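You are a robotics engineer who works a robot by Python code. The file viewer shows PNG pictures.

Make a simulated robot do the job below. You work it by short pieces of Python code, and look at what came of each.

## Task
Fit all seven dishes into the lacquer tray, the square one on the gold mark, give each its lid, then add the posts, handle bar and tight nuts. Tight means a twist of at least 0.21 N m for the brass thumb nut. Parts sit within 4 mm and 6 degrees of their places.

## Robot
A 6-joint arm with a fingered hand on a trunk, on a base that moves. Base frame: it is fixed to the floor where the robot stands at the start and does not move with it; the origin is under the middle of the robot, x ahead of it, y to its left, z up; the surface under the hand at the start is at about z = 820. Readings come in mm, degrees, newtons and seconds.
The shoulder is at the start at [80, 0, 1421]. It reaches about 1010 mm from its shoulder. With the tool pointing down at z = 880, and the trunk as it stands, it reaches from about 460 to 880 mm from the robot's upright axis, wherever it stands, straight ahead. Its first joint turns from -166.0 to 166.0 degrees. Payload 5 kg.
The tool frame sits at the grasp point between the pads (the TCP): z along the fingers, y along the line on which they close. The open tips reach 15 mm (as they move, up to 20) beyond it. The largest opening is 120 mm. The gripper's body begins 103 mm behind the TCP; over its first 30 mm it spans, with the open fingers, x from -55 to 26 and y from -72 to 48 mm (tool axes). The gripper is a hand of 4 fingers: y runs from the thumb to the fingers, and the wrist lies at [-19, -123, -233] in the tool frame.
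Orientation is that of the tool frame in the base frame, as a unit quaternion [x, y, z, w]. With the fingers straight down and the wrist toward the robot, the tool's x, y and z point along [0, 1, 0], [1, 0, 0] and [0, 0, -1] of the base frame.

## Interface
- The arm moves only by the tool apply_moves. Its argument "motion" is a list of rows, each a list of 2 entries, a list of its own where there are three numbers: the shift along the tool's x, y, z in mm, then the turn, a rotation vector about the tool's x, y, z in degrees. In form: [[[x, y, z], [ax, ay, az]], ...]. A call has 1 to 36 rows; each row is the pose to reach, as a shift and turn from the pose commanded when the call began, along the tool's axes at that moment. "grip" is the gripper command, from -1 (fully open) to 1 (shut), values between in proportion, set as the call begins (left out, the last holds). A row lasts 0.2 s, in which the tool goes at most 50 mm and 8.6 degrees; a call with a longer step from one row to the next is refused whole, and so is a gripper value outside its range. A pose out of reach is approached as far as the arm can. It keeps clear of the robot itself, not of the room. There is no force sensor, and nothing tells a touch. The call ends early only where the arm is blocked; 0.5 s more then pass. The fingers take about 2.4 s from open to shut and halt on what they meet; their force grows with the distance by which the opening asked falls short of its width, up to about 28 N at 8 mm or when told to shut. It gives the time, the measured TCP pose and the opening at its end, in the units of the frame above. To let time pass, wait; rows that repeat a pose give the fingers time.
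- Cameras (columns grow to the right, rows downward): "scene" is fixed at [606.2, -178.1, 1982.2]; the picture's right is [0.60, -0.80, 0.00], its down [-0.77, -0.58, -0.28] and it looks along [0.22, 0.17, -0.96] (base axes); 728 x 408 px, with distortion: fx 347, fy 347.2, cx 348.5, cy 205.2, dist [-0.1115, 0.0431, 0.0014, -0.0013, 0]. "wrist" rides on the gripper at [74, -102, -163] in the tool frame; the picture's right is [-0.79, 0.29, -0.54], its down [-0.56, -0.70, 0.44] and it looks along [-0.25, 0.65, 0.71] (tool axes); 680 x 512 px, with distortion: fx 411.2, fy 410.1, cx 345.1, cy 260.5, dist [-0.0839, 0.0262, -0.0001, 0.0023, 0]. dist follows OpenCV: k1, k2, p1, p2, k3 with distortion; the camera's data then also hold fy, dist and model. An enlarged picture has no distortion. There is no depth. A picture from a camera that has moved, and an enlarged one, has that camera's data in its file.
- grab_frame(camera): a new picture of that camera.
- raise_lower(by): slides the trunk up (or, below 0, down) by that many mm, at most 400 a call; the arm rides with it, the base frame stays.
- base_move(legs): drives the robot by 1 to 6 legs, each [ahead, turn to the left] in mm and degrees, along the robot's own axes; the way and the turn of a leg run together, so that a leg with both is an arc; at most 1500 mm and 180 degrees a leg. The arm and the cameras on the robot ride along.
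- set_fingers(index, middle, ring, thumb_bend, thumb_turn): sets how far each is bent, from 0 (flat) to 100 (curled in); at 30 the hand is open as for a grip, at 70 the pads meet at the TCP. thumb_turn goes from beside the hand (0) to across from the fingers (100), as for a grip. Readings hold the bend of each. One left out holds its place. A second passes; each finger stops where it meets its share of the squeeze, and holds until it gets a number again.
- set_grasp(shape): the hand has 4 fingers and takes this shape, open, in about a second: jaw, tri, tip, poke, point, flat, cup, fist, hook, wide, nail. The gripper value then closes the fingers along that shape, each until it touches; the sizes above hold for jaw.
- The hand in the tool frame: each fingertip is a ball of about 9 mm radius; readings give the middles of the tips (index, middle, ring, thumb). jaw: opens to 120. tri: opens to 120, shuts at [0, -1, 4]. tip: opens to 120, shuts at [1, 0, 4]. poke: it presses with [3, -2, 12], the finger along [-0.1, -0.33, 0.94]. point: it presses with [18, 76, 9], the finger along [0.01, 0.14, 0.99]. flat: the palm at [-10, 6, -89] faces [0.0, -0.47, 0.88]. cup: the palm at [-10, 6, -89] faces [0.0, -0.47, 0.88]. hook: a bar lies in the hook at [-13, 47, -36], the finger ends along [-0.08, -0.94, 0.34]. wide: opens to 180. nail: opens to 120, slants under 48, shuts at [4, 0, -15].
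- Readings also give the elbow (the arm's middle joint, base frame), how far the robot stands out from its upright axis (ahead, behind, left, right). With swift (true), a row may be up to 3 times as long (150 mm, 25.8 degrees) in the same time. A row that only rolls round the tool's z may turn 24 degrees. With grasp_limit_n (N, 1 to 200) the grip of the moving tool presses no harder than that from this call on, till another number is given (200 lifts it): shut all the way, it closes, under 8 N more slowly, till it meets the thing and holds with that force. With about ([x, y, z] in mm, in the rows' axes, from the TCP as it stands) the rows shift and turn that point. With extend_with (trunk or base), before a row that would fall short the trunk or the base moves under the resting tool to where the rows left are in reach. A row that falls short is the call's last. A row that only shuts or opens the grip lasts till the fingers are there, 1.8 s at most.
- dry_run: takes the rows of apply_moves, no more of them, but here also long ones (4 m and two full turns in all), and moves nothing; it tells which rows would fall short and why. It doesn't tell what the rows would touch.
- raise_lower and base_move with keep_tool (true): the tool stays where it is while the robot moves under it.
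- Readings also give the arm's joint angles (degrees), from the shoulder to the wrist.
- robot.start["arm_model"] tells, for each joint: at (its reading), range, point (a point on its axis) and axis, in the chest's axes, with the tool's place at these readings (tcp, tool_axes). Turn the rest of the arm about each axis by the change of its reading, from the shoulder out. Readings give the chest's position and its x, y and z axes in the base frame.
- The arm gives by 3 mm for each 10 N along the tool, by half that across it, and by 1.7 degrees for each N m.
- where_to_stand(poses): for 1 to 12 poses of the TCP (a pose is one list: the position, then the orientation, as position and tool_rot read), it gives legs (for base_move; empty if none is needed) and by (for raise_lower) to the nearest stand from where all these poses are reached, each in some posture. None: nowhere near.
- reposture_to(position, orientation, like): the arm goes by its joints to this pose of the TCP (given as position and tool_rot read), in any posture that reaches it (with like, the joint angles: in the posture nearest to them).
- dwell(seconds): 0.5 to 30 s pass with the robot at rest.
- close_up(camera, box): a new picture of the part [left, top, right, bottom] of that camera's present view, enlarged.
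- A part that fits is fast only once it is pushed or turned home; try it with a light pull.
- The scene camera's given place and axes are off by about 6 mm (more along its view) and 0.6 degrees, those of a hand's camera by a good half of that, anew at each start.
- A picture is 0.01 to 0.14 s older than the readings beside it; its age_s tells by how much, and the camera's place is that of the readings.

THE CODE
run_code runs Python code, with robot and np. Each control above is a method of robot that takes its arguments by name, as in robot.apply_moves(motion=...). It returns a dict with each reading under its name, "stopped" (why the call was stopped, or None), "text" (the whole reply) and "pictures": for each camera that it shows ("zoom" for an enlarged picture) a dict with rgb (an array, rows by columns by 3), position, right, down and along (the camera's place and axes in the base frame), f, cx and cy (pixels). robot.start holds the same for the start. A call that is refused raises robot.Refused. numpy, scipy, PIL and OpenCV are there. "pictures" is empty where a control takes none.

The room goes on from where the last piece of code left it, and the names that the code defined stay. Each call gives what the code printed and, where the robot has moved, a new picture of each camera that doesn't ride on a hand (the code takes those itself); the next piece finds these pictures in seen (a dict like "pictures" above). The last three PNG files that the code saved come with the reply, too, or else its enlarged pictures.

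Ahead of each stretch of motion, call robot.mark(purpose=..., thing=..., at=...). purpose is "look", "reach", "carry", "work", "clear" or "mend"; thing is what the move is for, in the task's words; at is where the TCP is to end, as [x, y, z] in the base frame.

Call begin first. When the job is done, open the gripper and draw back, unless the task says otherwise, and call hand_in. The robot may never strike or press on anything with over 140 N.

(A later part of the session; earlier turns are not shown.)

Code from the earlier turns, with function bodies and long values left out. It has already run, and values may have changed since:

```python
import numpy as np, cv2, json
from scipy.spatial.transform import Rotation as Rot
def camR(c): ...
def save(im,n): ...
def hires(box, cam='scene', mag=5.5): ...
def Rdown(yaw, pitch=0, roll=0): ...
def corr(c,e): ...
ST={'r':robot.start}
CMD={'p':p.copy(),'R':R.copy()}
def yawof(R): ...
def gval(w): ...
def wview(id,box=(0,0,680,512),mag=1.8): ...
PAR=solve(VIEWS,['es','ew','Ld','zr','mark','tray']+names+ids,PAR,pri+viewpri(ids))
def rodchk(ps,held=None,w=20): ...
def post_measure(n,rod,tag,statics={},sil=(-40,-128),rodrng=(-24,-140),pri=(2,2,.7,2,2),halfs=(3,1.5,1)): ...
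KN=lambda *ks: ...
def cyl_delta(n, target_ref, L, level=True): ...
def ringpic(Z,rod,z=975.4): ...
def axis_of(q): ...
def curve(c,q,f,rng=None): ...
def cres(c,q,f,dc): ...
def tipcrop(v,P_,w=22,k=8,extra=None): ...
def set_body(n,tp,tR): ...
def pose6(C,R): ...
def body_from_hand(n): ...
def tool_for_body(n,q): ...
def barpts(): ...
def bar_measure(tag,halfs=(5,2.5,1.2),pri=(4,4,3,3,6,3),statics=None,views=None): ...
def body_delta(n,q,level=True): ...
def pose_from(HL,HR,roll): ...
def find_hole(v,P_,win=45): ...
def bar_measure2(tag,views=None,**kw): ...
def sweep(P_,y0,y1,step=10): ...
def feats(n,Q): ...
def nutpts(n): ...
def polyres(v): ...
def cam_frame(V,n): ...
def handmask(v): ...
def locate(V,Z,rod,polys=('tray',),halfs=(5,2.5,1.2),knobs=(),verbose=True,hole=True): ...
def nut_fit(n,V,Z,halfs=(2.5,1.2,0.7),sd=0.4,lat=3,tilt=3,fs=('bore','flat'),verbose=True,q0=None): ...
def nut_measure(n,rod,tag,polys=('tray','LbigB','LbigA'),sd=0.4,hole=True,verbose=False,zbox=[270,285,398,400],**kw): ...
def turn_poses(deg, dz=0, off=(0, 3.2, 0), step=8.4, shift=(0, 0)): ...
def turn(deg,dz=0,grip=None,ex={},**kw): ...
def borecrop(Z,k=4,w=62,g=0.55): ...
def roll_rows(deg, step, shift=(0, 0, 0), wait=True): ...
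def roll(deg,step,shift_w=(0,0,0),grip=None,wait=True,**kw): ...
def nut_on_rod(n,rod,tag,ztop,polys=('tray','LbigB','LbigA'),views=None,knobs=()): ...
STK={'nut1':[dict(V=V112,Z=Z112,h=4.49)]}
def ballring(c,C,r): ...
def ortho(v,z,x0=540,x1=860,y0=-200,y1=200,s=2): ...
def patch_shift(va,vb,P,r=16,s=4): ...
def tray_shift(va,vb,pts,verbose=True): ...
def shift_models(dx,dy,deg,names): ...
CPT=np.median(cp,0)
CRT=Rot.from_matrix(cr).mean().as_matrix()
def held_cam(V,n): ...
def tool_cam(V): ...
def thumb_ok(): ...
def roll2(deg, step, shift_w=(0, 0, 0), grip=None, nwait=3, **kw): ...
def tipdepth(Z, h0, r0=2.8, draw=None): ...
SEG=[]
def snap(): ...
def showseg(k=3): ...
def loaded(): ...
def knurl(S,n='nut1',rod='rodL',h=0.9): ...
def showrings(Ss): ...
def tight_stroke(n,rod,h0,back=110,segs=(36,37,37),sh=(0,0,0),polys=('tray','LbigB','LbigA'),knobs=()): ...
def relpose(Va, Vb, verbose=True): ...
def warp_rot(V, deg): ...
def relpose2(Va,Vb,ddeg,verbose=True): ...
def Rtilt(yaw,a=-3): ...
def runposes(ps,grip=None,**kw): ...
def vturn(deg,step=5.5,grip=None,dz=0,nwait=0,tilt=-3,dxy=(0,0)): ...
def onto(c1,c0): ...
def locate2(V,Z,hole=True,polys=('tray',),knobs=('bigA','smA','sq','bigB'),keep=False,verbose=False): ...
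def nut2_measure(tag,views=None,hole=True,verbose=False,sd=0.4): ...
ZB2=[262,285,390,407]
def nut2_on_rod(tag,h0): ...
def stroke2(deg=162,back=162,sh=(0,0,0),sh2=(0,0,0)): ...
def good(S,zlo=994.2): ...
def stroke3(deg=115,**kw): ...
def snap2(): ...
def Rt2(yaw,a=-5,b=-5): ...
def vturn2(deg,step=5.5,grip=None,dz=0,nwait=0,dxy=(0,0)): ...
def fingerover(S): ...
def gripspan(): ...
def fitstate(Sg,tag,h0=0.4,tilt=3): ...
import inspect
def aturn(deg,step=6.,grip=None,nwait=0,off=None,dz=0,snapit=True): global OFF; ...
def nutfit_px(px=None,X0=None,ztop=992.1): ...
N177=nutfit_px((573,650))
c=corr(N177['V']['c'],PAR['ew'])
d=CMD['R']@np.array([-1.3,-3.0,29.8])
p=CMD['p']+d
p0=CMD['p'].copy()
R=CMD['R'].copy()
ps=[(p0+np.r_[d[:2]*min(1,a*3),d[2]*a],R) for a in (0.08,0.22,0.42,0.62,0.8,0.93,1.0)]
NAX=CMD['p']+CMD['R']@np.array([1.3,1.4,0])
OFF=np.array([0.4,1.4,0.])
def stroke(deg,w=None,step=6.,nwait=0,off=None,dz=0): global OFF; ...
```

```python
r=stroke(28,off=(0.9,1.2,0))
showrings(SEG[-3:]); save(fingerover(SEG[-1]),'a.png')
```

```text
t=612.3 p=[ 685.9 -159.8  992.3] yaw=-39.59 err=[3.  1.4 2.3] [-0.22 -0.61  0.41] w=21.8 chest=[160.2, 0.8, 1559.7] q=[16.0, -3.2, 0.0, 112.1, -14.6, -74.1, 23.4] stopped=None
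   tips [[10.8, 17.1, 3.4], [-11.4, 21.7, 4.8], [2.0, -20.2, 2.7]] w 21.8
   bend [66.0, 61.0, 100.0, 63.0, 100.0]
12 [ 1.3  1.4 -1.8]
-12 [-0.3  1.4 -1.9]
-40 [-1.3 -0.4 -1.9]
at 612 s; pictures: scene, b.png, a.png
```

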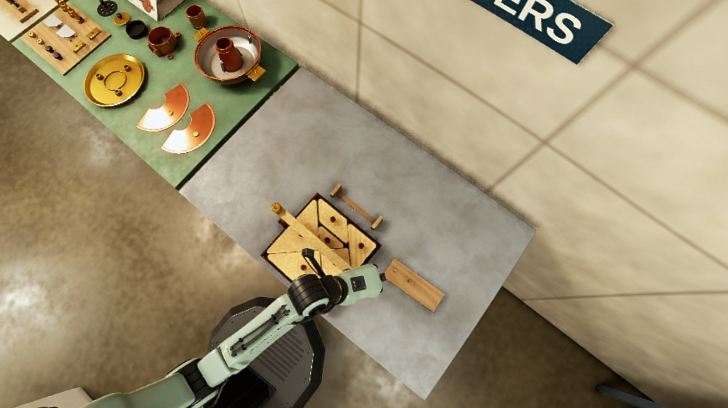

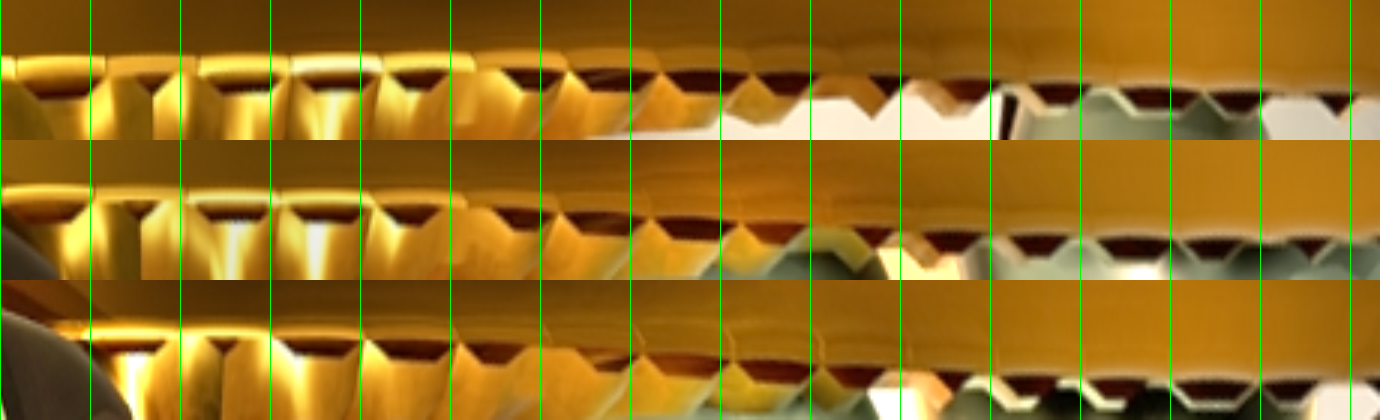

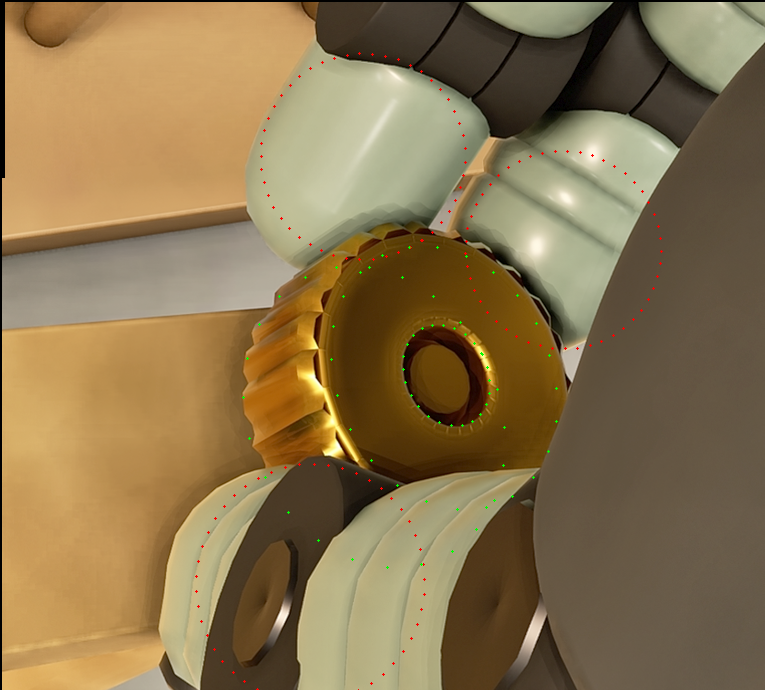

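```python
def regrip(yaw,off=(0.6,1.4,0),w=38,z=None):
    global OFF
    y0=ST['yaw']; deg=yaw-y0; n=int(np.ceil(abs(deg)/8.4)); o0=OFF.copy(); o1=np.array(off,float); z0=CMD['p'][2]; z=z0 if z is None else z
    ps=[(CMD['p'].copy(),CMD['R'].copy())]
    for i in range(n):
        a=(i+1)/n; R=Rdown(y0+deg*a); p=NAX-R@(o0+(o1-o0)*a); p[2]=z0+(z-z0)*a; ps.append((p,R))
    r=runposes(ps,gval(w)); ST['yaw']=yaw; OFF=o1
    snap(); SEG[-1]['yaw']=yaw; return r
r=regrip(12)
showrings(SEG[-2:]); save(fingerover(SEG[-1]),'a.png')
```

```text
t=615.4 p=[ 683.6 -162.5  990.7] yaw=12.34 err=[ 0.4 -0.4  0.7] [-0.16 -0.02  0.34] w=39.0 chest=[161.2, -1.2, 1559.3] q=[32.2, 2.0, 0.0, 106.2, 25.2, -81.0, -42.5] stopped=None
   tips [[12.0, 28.0, 4.0], [-11.1, 27.9, 4.2], [-0.1, -28.7, 2.8]] w 39.0
-40 [-1.3 -0.4 -1.9]
12 [ 0.3  1.3 -1.9]
at 615 s; pictures: scene, b.png, a.png
```

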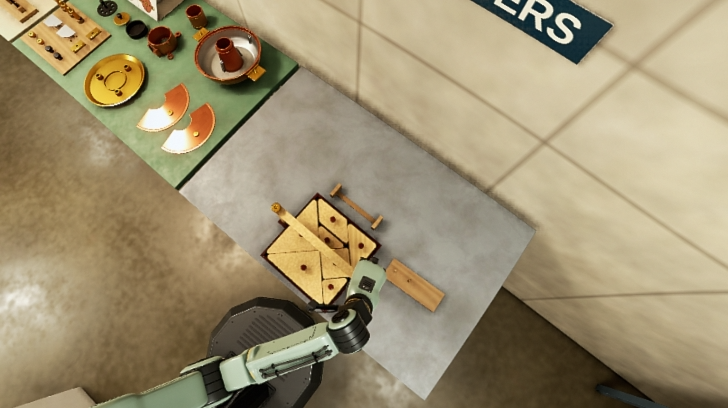

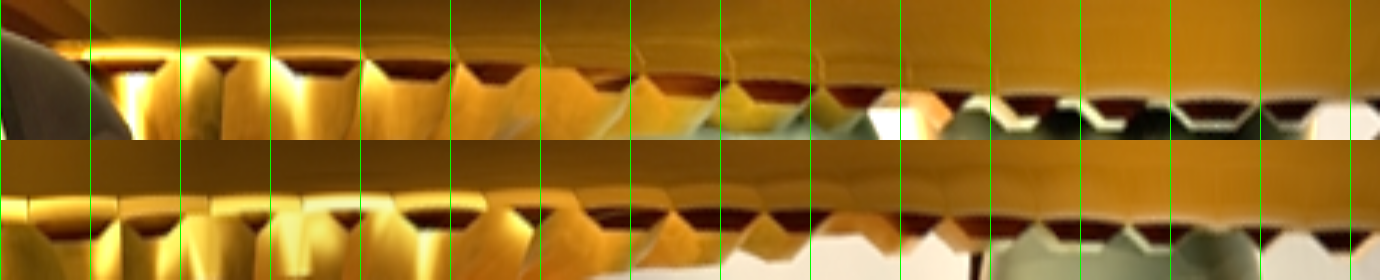

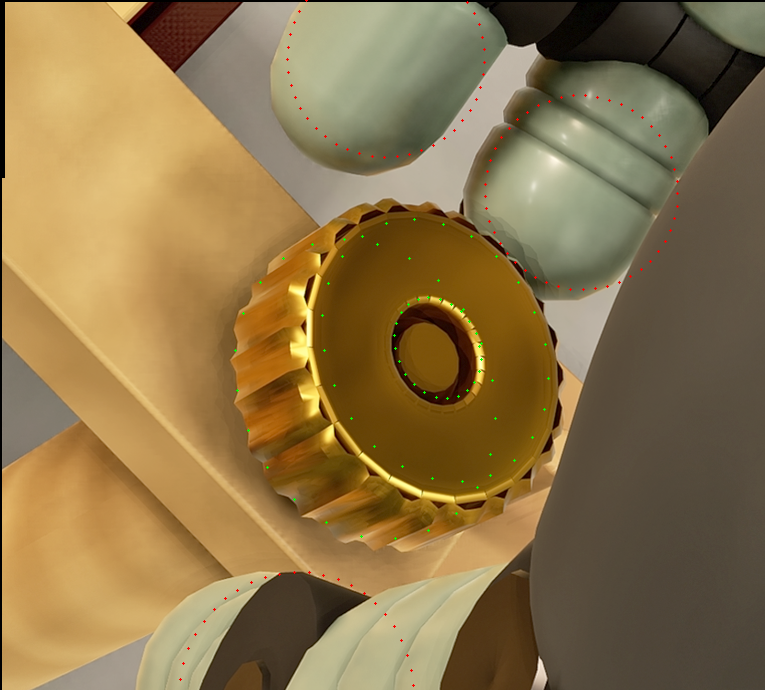

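```python
r=stroke(26,w=15,nwait=3,off=(1.0,1.4,0))
showrings(SEG[-2:]); save(fingerover(SEG[-1]),'a.png')
```

```text
t=618.1 p=[ 684.3 -160.4  991.9] yaw=-13.56 err=[1.5 1.5 1.9] [-0.06 -0.48  0.44] w=19.1 chest=[159.8, 0.8, 1560.7] q=[25.4, -3.0, 0.0, 111.7, 7.5, -72.0, -11.7] stopped=None
   tips [[10.8, 16.8, 5.2], [-10.2, 17.3, 4.0], [-1.0, -19.4, 3.2]] w 19.1
   bend [64.0, 64.0, 100.0, 63.0, 100.0]
12 [ 0.3  1.3 -1.9]
-14 [-0.3  0.7 -1.9]
at 618 s; pictures: scene, b.png, a.png
```

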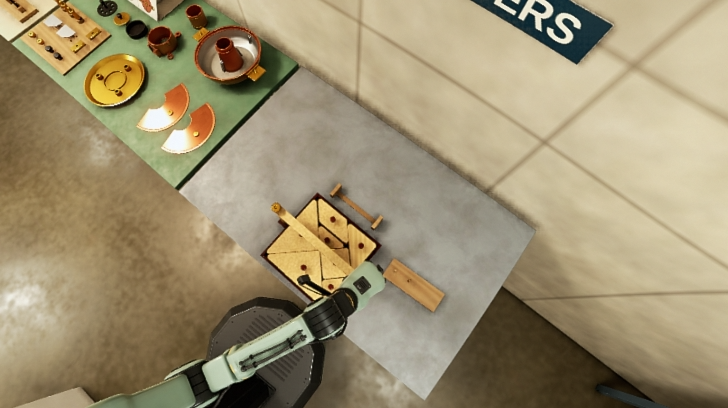

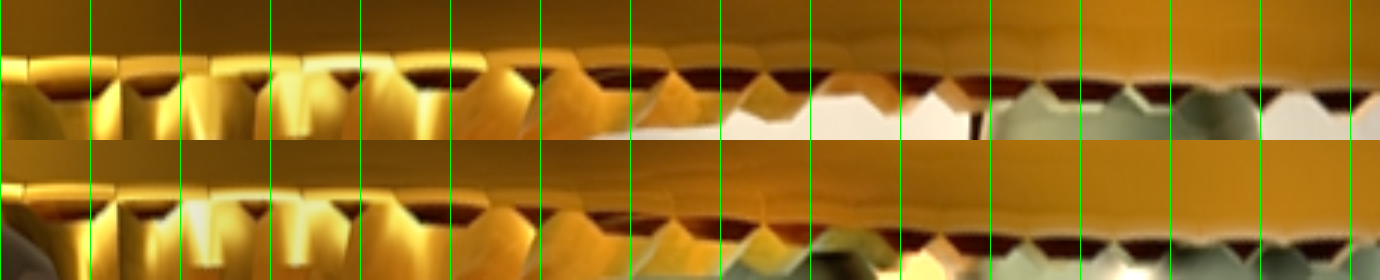

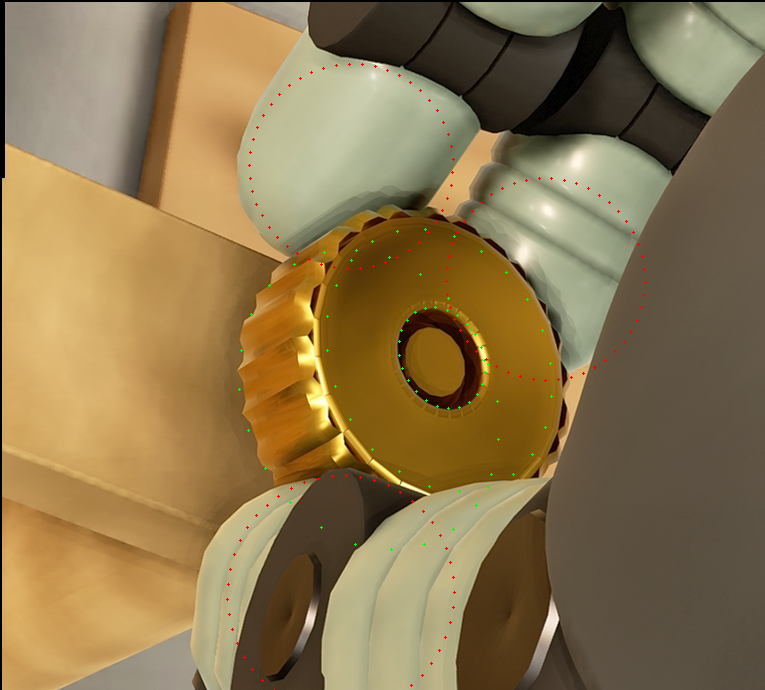

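```python
r=stroke(24,off=(1.8,1.2,0))
showrings(SEG[-3:]); save(fingerover(SEG[-1]),'a.png')
```

```text
t=619.4 p=[ 682.6 -160.9  992.9] yaw=-38.20 err=[0.2 1.  2.9] [-0.16 -0.46 -0.2 ] w=17.0 chest=[158.9, 0.6, 1560.4] q=[16.8, -3.6, 0.0, 112.5, -13.2, -73.7, 21.1] stopped=None
   tips [[10.5, 13.8, 4.1], [-11.2, 14.1, 2.8], [1.8, -15.3, 1.6]] w 17.0
   bend [67.0, 68.0, 100.0, 65.0, 100.0]
12 [ 0.3  1.3 -1.9]
-14 [-0.3  0.7 -1.9]
-38 [ 1.5  1.2 -1.8]
at 619 s; pictures: scene, b.png, a.png
```

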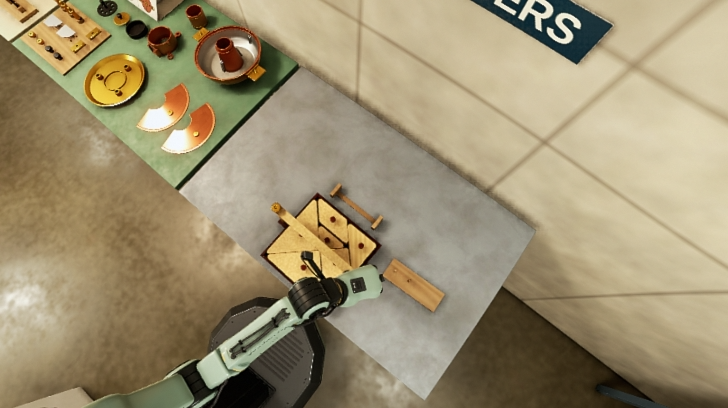

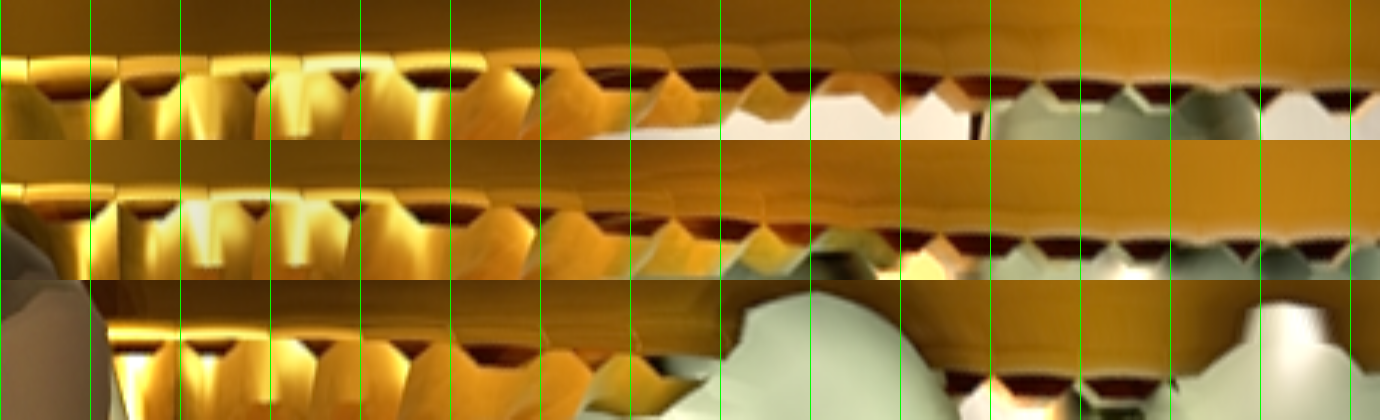

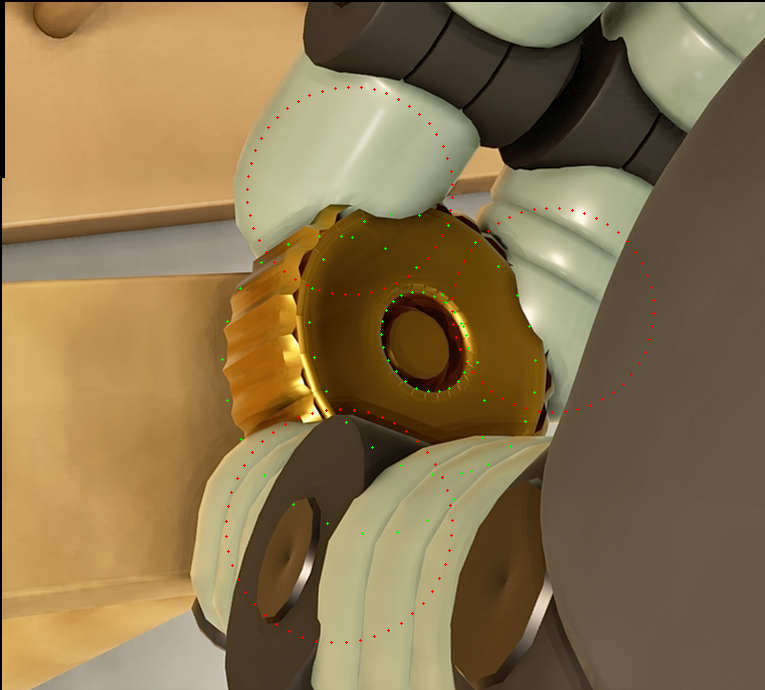

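```python
ims=[]
for i in range(27,len(SEG)):
    S=SEG[i]
    if 'ring' not in S: continue
    im=np.roll(S['ring'],160,1)[:,:460]; im=255*(im/np.maximum(cv2.GaussianBlur(im.max(2),(0,0),25)*1.8,20)[...,None]).clip(0,1)**0.8
    im=cv2.resize(im.astype(np.uint8)[8:32],None,fx=3,fy=2); im=np.ascontiguousarray(im)
    f=np.array(S['r']['fingertips'])[[0,1,3],:2]-S['held'][:2]
    cv2.putText(im,'%d y%d'%(i,round(S['yaw'])),(1240,20),0,0.6,(0,255,0),2)
    print(i,round(S['yaw']),'yawerr',round(yawof(Rot.from_quat(S['r']['tool_rot']).as_matrix())-S['yaw'],2),'rad',np.hypot(*f.T).round(1),'w',S['r']['width'])
    ims.append(im)
im=np.concatenate(ims); im[:,::90]=(0,255,0); save(im,'b.png')
```

```text
27 14 yawerr 0.22 rad [31.3 31.2 30.6] w 42.2
28 -42 yawerr 0.41 rad [19.1 24.8 20.2] w 17.7
29 14 yawerr 0.16 rad [30.4 29.7 32. ] w 42.1
30 -14 yawerr 0.1 rad [19.1 18.5 21.7] w 16.8
31 -41 yawerr 0.59 rad [19.2 22.5 21.3] w 15.4
32 12 yawerr 0.84 rad [29.7 28.6 31.4] w 41.6
33 -14 yawerr 0.65 rad [15.8 16.3 17.7] w 15.9
34 14 yawerr -0.01 rad [29.1 30.9 30.8] w 40.5
35 -14 yawerr 0.75 rad [15.3 18.4 18.3] w 11.4
36 -22 yawerr -0.01 rad [15.3 15.6 17.7] w 9.2
37 -40 yawerr -0.3 rad [15.6 22.2 17.6] w 1.5
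38 -40 yawerr 0.1 rad [29.  31.1 32.6] w 44.1
39 12 yawerr 0.43 rad [29.8 30.3 32.6] w 44.1
40 -2 yawerr 0.29 rad [19.  18.7 21.3] w 16.6
41 -15 yawerr 0.27 rad [17.5 18.8 22. ] w 16.6
42 -28 yawerr 0.57 rad [18.3 21.7 20.8] w 15.8
43 -41 yawerr 0.59 rad [15.9 19.6 16. ] w 11.2
44 -41 yawerr 0.07 rad [30.3 30.9 33.1] w 44.1
45 10 yawerr 0.32 rad [31.5 31.8 30.8] w 44.0
46 -2 yawerr 0.13 rad [18.4 20.7 22.1] w 19.2
47 -11 yawerr 0.19 rad [14.5 14.8 13.7] w 8.1
48 -11 yawerr 0.11 rad [32.4 31.1 33.6] w 43.3
49 25 yawerr 0.07 rad [28.3 14.5 31.9] w 43.1
50 -5 yawerr 0.06 rad [ 3.5 11.7  9.1] w 5.9
52 12 yawerr 0.02 rad [29.1 29.  30.4] w 40.3
53 -12 yawerr 0.14 rad [20.3 21.  20.6] w 21.1
54 -40 yawerr 0.41 rad [21.3 24.3 20.1] w 21.8
55 12 yawerr 0.34 rad [29.1 28.9 30. ] w 39.0
56 -14 yawerr 0.44 rad [19.6 19.3 20.1] w 19.1
57 -38 yawerr -0.2 rad [15.4 18.1 16.5] w 17.0
at 619 s; pictures: b.png
```

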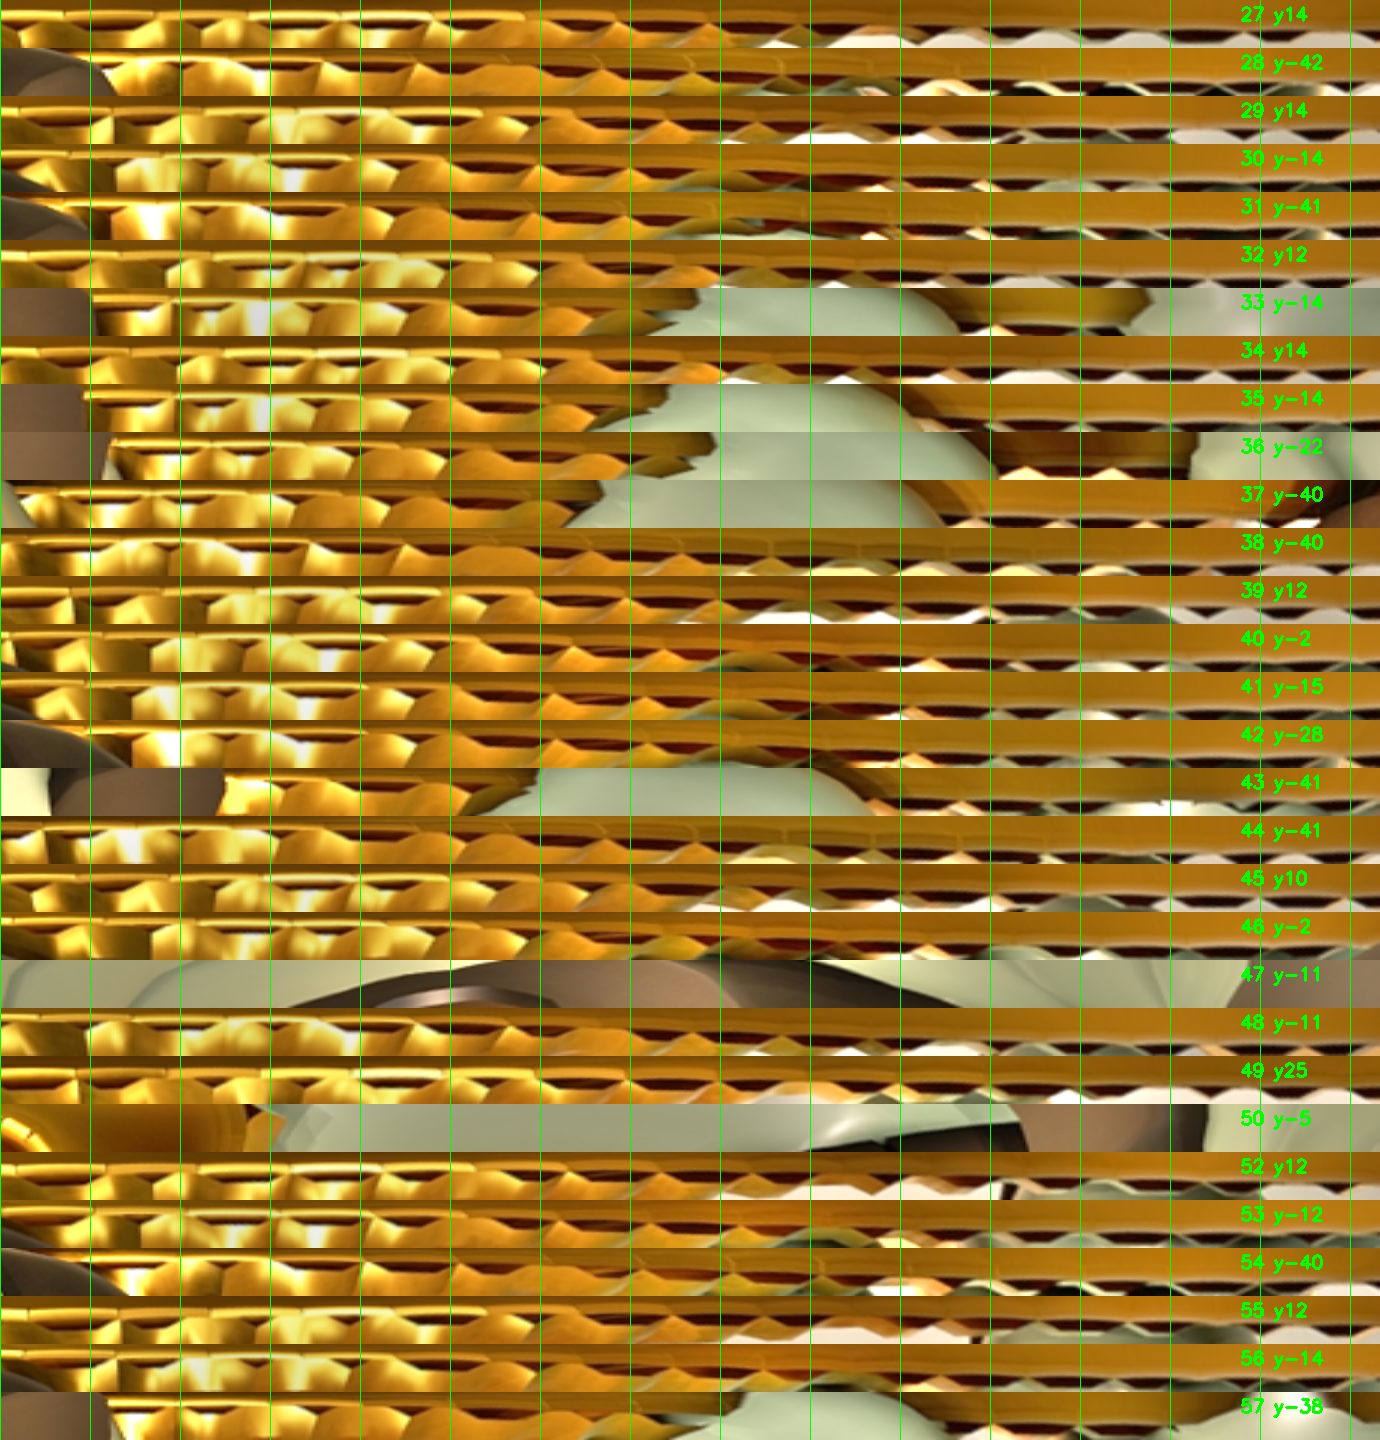

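```python
ims=[]
for i in (55,56,57,33,35):
    S=SEG[i]; im=np.roll(S['ring'],160,1)[:,:260]; im=255*(im/np.maximum(cv2.GaussianBlur(im.max(2),(0,0),25)*1.8,20)[...,None]).clip(0,1)**0.8
    ims.append(cv2.resize(im.astype(np.uint8),None,fx=6,fy=5,interpolation=cv2.INTER_CUBIC))
im=np.concatenate(ims); im[:,::180]=(0,255,0); save(im,'b.png')
save(np.concatenate([cv2.resize((255*(SEG[i]['Z']['rgb'][170:560,200:590]/255.)**0.7).astype(np.uint8),(520,520)) for i in (56,57,33)],1),'a.png')
```

```text
at 619 s; pictures: b.png, a.png
```

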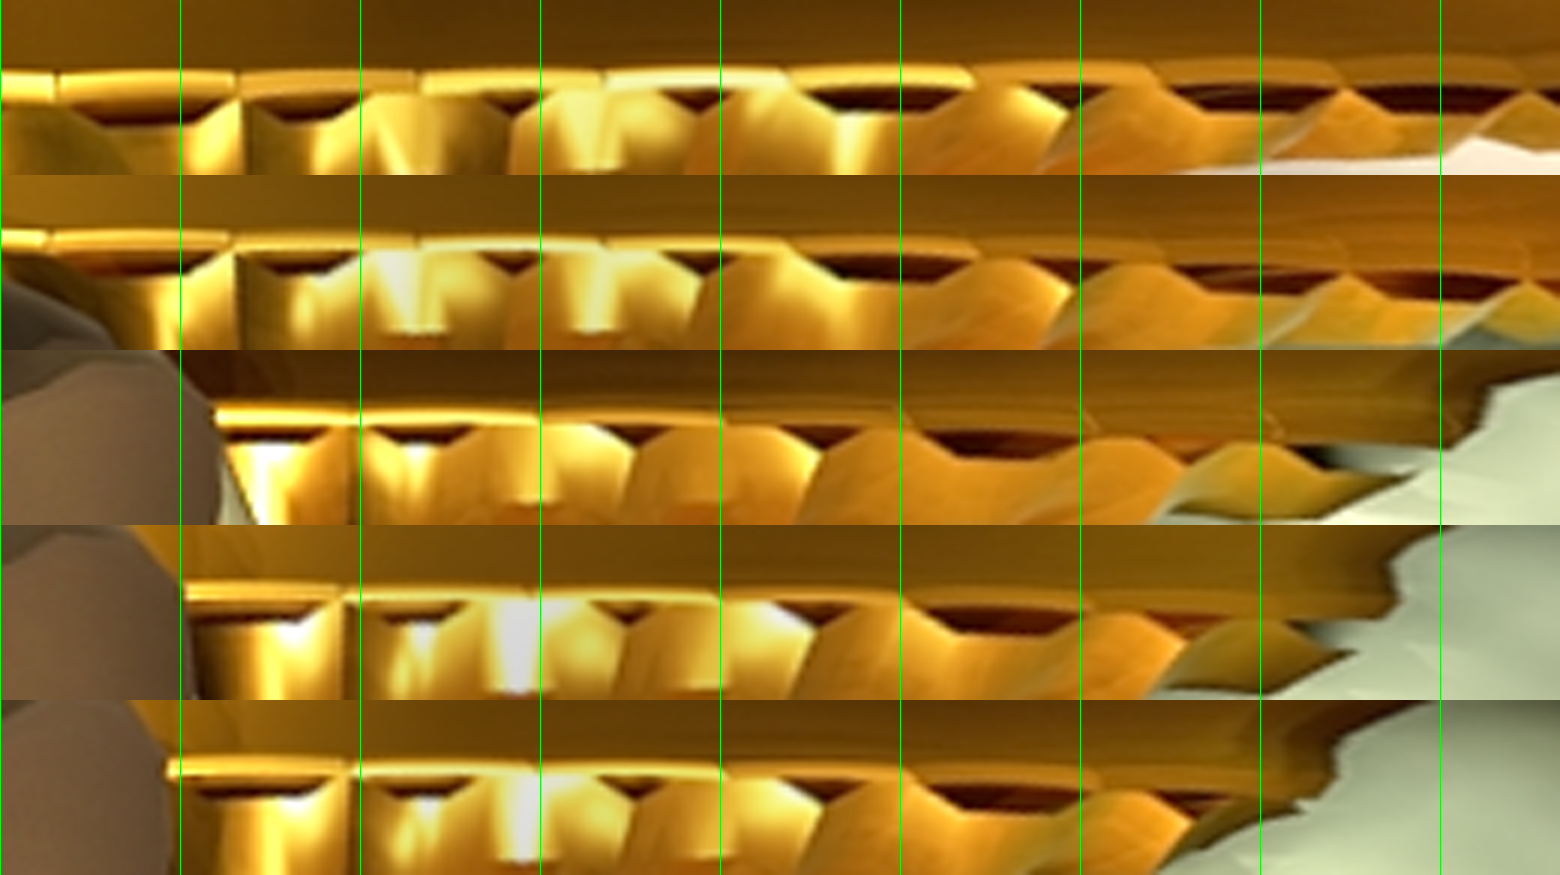

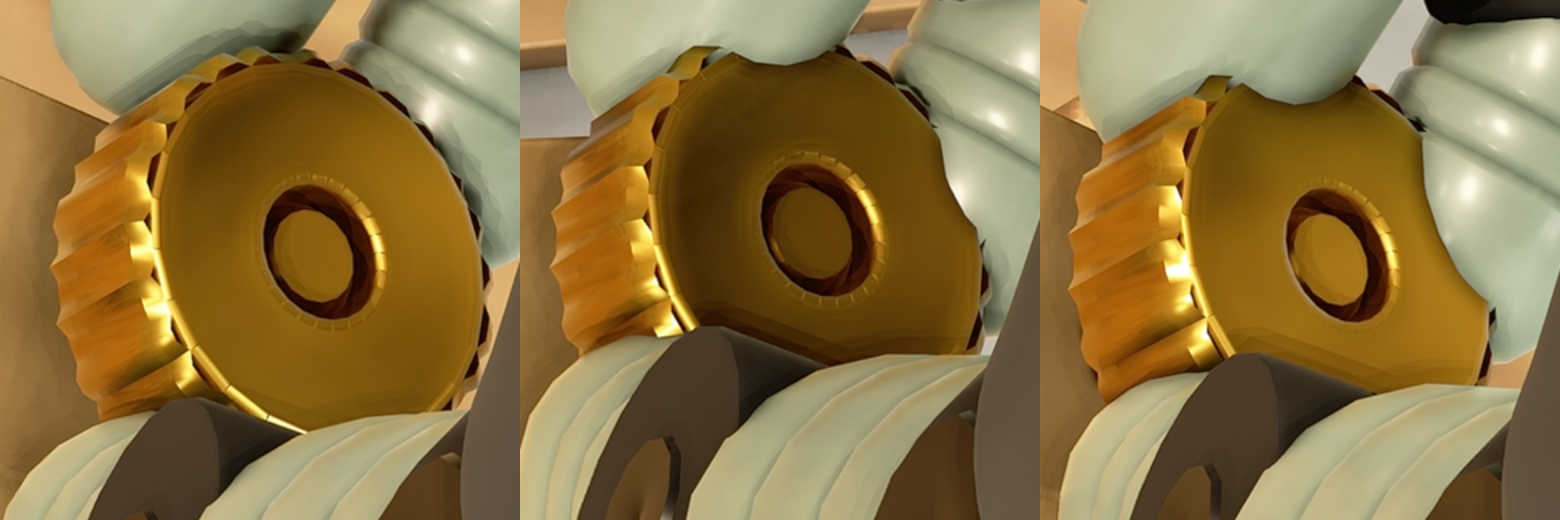

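```python
y0=ST['yaw']
ps=[(CMD['p'].copy(),CMD['R'].copy())]*2
o0=OFF.copy(); o1=np.array([0.8,1.4,0]); n=6
for i in range(n):
    a=(i+1)/n; R=Rdown(y0+(12-y0)*a); p=NAX-R@(o0+(o1-o0)*a); p[2]=CMD['p'][2]; ps.append((p,R))
r=runposes(ps,gval(38)); ST['yaw']=12; OFF=o1; snap(); SEG[-1]['yaw']=12
showrings([SEG[55],SEG[57],SEG[-1],SEG[45]]); save(fingerover(SEG[-1]),'a.png')
```

```text
t=622.6 p=[ 683.2 -161.3  990.9] yaw=12.18 err=[-0.   1.   0.9] [-0.06 -0.25  0.18] w=38.0 chest=[159.2, -0.0, 1558.5] q=[32.4, 1.8, 0.0, 106.3, 25.4, -80.6, -42.4] stopped=None
   tips [[11.8, 29.0, 5.6], [-10.9, 28.3, 5.2], [0.2, -29.1, 3.6]] w 38.0
12 [ 0.3  1.3 -1.9]
-38 [ 1.5  1.2 -1.8]
12 [ 0.6  1.4 -2. ]
10 [-0.1  0.1 -3.1]
at 623 s; pictures: scene, b.png, a.png
```

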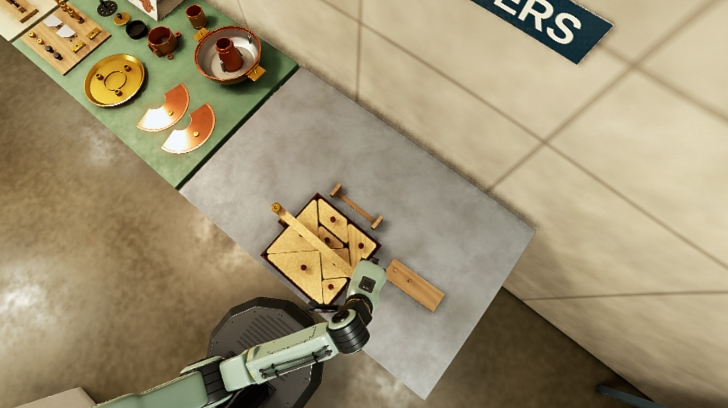

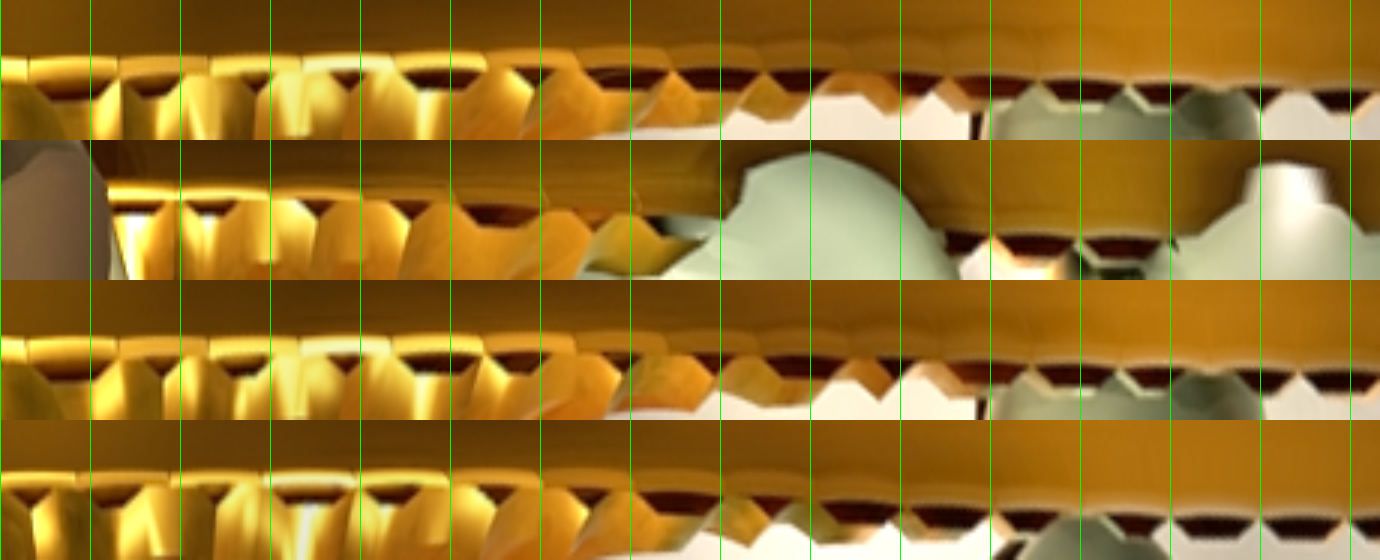

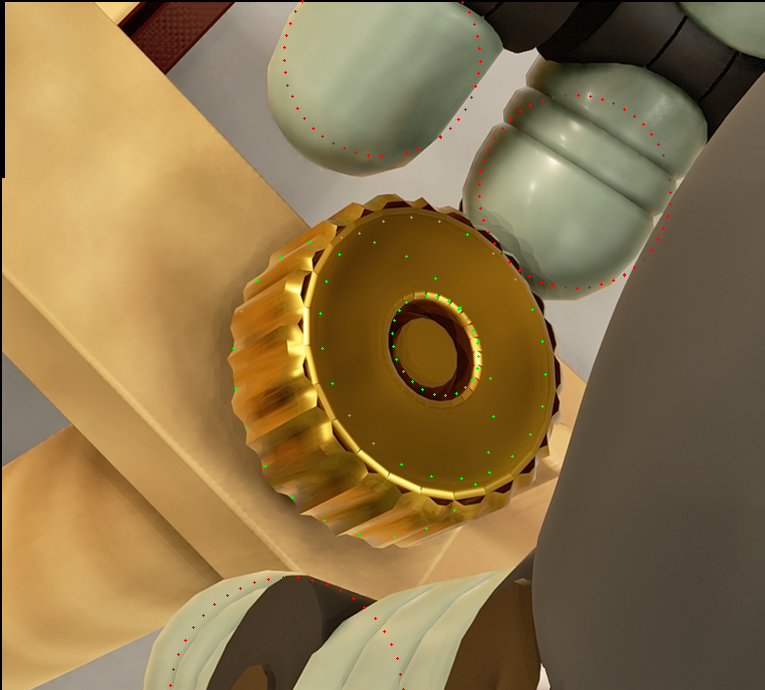

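```python
r=stroke(22,w=15,nwait=3,off=(1.0,1.4,0),step=5.5)
showrings(SEG[-2:]); save(fingerover(SEG[-1]),'a.png')
x=relpose2(SEG[-2]['V'],SEG[-1]['V'],-22)
```

```text
t=625.1 p=[ 684.1 -163.1  993.3] yaw=-9.90 err=[ 1.2 -1.1  3.3] [-0.1  -0.24  0.1 ] w=14.7 chest=[158.7, -1.8, 1560.3] q=[26.7, -2.2, 0.0, 111.3, 10.5, -73.2, -16.6] stopped=None
   tips [[11.5, 16.2, 4.7], [-11.5, 14.8, 4.2], [-1.0, -19.2, 4.6]] w 14.7
   bend [65.0, 67.0, 100.0, 65.0, 100.0]
12 [ 0.6  1.4 -2. ]
-10 [ 3.  -0.5 -1.6]
157 dTCP [-2.08 -2.14  2.14] drot [  0.833  -0.875 -21.828] excess 0.172 res 2.75
at 625 s; pictures: scene, b.png, a.png
```

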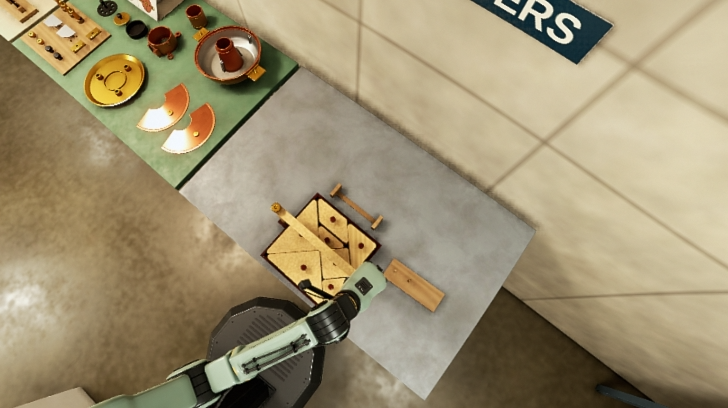

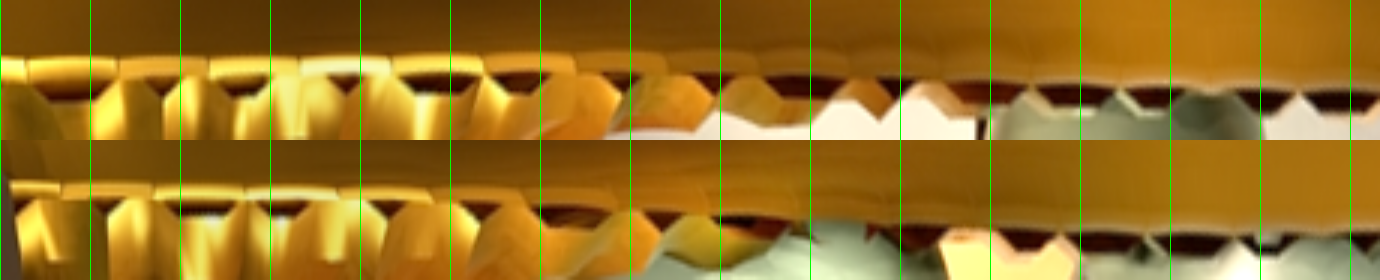

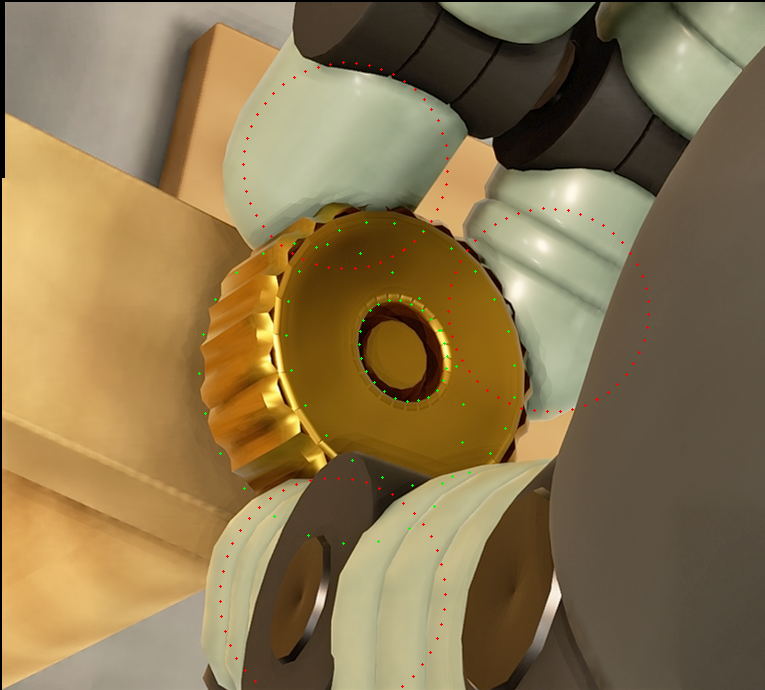

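```python
for n in STK:
    print(n)
    for S in STK[n]:
        print('  ',S['V']['id'],'h',round(float(S['h']),2),'held',np.round(S['held'],1).tolist(),'tcp',np.round(S['tcp'],1).tolist(),'yaw',round(yawof(Rot.from_quat(S['V']['r']['tool_rot']).as_matrix()),1) if 'r' in S['V'] else None)
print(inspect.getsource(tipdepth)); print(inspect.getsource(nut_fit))
```

```text
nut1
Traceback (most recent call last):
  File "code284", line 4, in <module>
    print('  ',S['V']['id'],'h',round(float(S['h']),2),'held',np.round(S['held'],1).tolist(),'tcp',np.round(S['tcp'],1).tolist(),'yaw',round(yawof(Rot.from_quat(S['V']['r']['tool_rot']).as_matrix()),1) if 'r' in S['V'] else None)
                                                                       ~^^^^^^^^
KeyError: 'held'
at 625 s; pictures: none, as the robot has not moved
```

```python
for n in STK:
    print(n)
    for S in STK[n]:
        print('  ',S['V']['id'],'h',round(float(S.get('h',np.nan)),2),'held',np.round(S.get('held',[0]),1).tolist(),'tcp',np.round(S.get('tcp',[0]),1).tolist(),'yaw',round(yawof(Rot.from_quat(S['V']['r']['tool_rot']).as_matrix()),1) if 'r' in S['V'] else None)
```

```text
nut1
   vW112 h 4.49 held [0] tcp [0] yaw 102.3
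   vW113 h 3.94 held [0] tcp [0] yaw 101.9
   vW114 h 3.5 held [0] tcp [0] yaw 102.1
   vW115 h 3.16 held [0] tcp [0] yaw 102.4
   vW117 h 3.3 held [0] tcp [0] yaw 102.2
   vW118 h 2.88 held [0] tcp [0] yaw 102.1
   vW119 h 2.0 held [0] tcp [0] yaw 102.3
   vW120 h 1.35 held [0] tcp [0] yaw 102.3
   vW121 h 0.95 held [0] tcp [0] yaw 50.1
   vW122 h 0.51 held [0] tcp [0] yaw 50.5
nut2
   vW149 h 5.07 held [-0.4, -1.3, -0.5] tcp [695.2, -158.8, 996.4] yaw 62.2
   vW150 h 4.58 held [0.1, 0.9, 0.1] tcp [695.2, -161.1, 996.3] yaw 62.2
   vW151 h 4.08 held [-0.2, 0.9, 1.0] tcp [694.6, -160.8, 996.8] yaw 62.2
   vW152 h 3.9 held [7.9, -0.4, 0.8] tcp [703.1, -163.5, 996.2] yaw 61.5
   vW153 h 3.53 held [-0.6, 0.4, -1.6] tcp [695.4, -159.6, 993.6] yaw 15.1
   vW154 h 3.13 held [0.6, -0.4, 0.3] tcp [695.6, -160.7, 995.0] yaw 15.4
   vW155 h 2.73 held [-0.7, -0.5, 1.1] tcp [695.1, -159.5, 995.5] yaw 15.2
   vW156 h 2.33 held [0.3, -1.0, 1.0] tcp [695.8, -160.3, 994.9] yaw 15.5
   vW157 h 1.93 held [-0.1, 1.1, 0.8] tcp [694.2, -160.2, 994.5] yaw 15.1
   vW158 h 1.53 held [0.9, 0.0, 1.6] tcp [695.0, -161.4, 994.7] yaw 15.5
   vW159 h 1.13 held [0.3, 0.3, 2.3] tcp [694.4, -160.7, 995.0] yaw 15.3
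   vW160 h 1.17 held [0.3, 0.1, -0.2] tcp [694.7, -160.6, 992.1] yaw 14.2
   vW161 h 0.84 held [-0.3, 1.0, -1.3] tcp [694.2, -160.3, 990.7] yaw 14.2
   vW162 h 0.78 held [0.3, 1.7, 1.2] tcp [694.5, -161.3, 993.1] yaw 12.8
   vW163 h 0.75 held [0.4, 0.4, -0.5] tcp [695.8, -161.2, 991.5] yaw 14.0
   vW164 h 0.98 held [-1.0, 2.0, -1.5] tcp [693.7, -159.9, 990.6] yaw 12.4
   vW165 h 0.81 held [-0.1, -0.1, -3.2] tcp [694.9, -160.6, 988.8] yaw 10.3
   vW172 h 0.86 held [-1.5, 0.3, 21.2] tcp [694.2, -159.9, 1013.3] yaw 25.1
   vW173 h 1.01 held [1.8, 0.9, -1.8] tcp [695.4, -162.9, 990.3] yaw 25.1
at 625 s; pictures: none, as the robot has not moved
```

```python
for i in range(0,27):
    S=SEG[i]; R=Rot.from_quat(S['r']['tool_rot']).as_matrix(); f=np.array(S['r']['fingertips'])[[0,1,3],:2]-S['held'][:2]
    print(i,round(S['yaw'],1),'yawerr',round(yawof(R)-S['yaw'],2),'tilt',np.degrees(R[2,:2]).round(1),'z',S['r']['position'][2],'rad',np.hypot(*f.T).round(1),'Tx',S['r']['fingertips'][3][0],'t',S['r'].get('time',S['r'].get('t')))
for a,b in ((16,15),(21,19),(26,24),(44,43),(48,47)):
    print(a,b,end=' '); 
    try: relpose2(SEG[a]['V'],SEG[b]['V'],SEG[b]['yaw']-SEG[a]['yaw'])
    except Exception as e: print(e)
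ims=[]
for i in range(0,27):
    S=SEG[i]
    im=np.roll(S['ring'],160,1)[:,:460]; im=255*(im/np.maximum(cv2.GaussianBlur(im.max(2),(0,0),25)*1.8,20)[...,None]).clip(0,1)**0.8
    im=np.ascontiguousarray(cv2.resize(im.astype(np.uint8)[8:34],None,fx=3,fy=2))
    cv2.putText(im,'%d y%d'%(i,round(S['yaw'])),(1240,20),0,0.6,(0,255,0),2); ims.append(im)
im=np.concatenate(ims); im[:,::90]=(0,255,0); save(im,'b.png')
```

```text
0 48.0 yawerr -0.09 tilt [-0.  -0.1] z 996.2 rad [20.5 21.5 20.5] Tx -0.7 t None
1 -6.0 yawerr 0.08 tilt [0.3 0.4] z 996.6 rad [19.9 20.6 20.8] Tx 1.4 t None
2 -60.0 yawerr 0.02 tilt [0.6 0.1] z 996.9 rad [19.3 20.9 20. ] Tx -0.8 t None
3 15.0 yawerr -0.05 tilt [-0.   0.3] z 994.3 rad [19.2 20.2 21.2] Tx 1.2 t None
4 -22.0 yawerr -0.02 tilt [0.1 0.3] z 994.4 rad [18.9 19.6 20.4] Tx 0.0 t None
5 -60.0 yawerr 0.27 tilt [0.6 0. ] z 995.3 rad [20.4 19.8 20.7] Tx 0.0 t None
6 14.0 yawerr 0.06 tilt [-0.1  0.5] z 994.4 rad [20.3 20.1 20. ] Tx -3.0 t None
7 0.0 yawerr 0.32 tilt [-0.1  0.2] z 994.7 rad [19.4 20.8 19.5] Tx -3.0 t None
8 -18.0 yawerr 0.27 tilt [0.2 0.5] z 995.9 rad [19.3 21.  19.9] Tx -1.6 t None
9 -38.0 yawerr 0.72 tilt [0.5 0.4] z 996.7 rad [19.6 21.2 20.4] Tx -2.5 t None
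10 -60.0 yawerr 0.38 tilt [0.8 0.1] z 995.8 rad [13.5 18.3 14.3] Tx 14.0 t None
11 -60.0 yawerr 0.02 tilt [0.2 0.2] z 995.8 rad [32.8 32.1 28.8] Tx -0.1 t None
12 20 yawerr 0.22 tilt [-0.4  3.2] z 994.3 rad [29.6 29.7 31.8] Tx -0.1 t None
13 4 yawerr 0.29 tilt [0.1 3.3] z 990.8 rad [17.5 17.  22.5] Tx -3.4 t None
14 -6 yawerr 0.48 tilt [0.2 3.2] z 992.0 rad [18.5 18.5 19.9] Tx -5.2 t None
15 -15 yawerr 1.41 tilt [0.3 3.3] z 992.3 rad [18.4 20.1 20.7] Tx -6.3 t None
16 -15.0 yawerr 0.2 tilt [0.2 3.2] z 991.0 rad [30.9 31.6 31.8] Tx -1.3 t None
17 25 yawerr 0.01 tilt [-0.   3.1] z 993.3 rad [31.2 31.1 31.8] Tx 0.0 t None
18 25 yawerr 0.01 tilt [-0.   3.1] z 992.4 rad [21.2 20.8 20.6] Tx 1.2 t None
19 13 yawerr 0.17 tilt [-0.   3.3] z 991.7 rad [20.2 19.5 19.9] Tx -2.5 t None
20 13 yawerr 0.17 tilt [-0.   3.3] z 991.9 rad [17.7 16.7 22. ] Tx 17.1 t None
21 13 yawerr 0.16 tilt [-0.   3.1] z 992.1 rad [30.5 30.6 31.4] Tx 0.7 t None
22 26 yawerr 0.19 tilt [-0.2  5.4] z 994.9 rad [31.1 31.6 30.5] Tx 0.7 t None
23 -2 yawerr 0.46 tilt [0.1 5.3] z 994.8 rad [18.6 19.1 20.6] Tx -3.7 t None
24 -10 yawerr 1.22 tilt [0.1 5.2] z 994.8 rad [18.3 18.8 21.6] Tx -5.4 t None
25 -10 yawerr 0.57 tilt [0.3 5.3] z 993.4 rad [13.  20.5 15.7] Tx 14.9 t None
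26 -10 yawerr 0.0 tilt [0.1 5.4] z 993.5 rad [31.5 31.8 32.1] Tx -0.3 t None
16 15 500 dTCP [0. 0. 0.] drot [0. 0. 0.] excess 0.0 res 8.03
21 19 489 dTCP [-0.12  0.02 -0.08] drot [ 0.169 -0.16   0.069] excess 0.069 res 0.25
26 24 419 dTCP [-0.6   2.42  0.05] drot [ 0.044 -0.117  1.222] excess 1.222 res 0.23
44 43 69 dTCP [1.79 2.61 2.03] drot [-0.004 -0.049  0.618] excess 0.618 res 0.23
48 47 193 dTCP [5.23 3.5  2.61] drot [ 0.309 -0.45   0.322] excess 0.322 res 0.38
at 625 s; pictures: b.png
```

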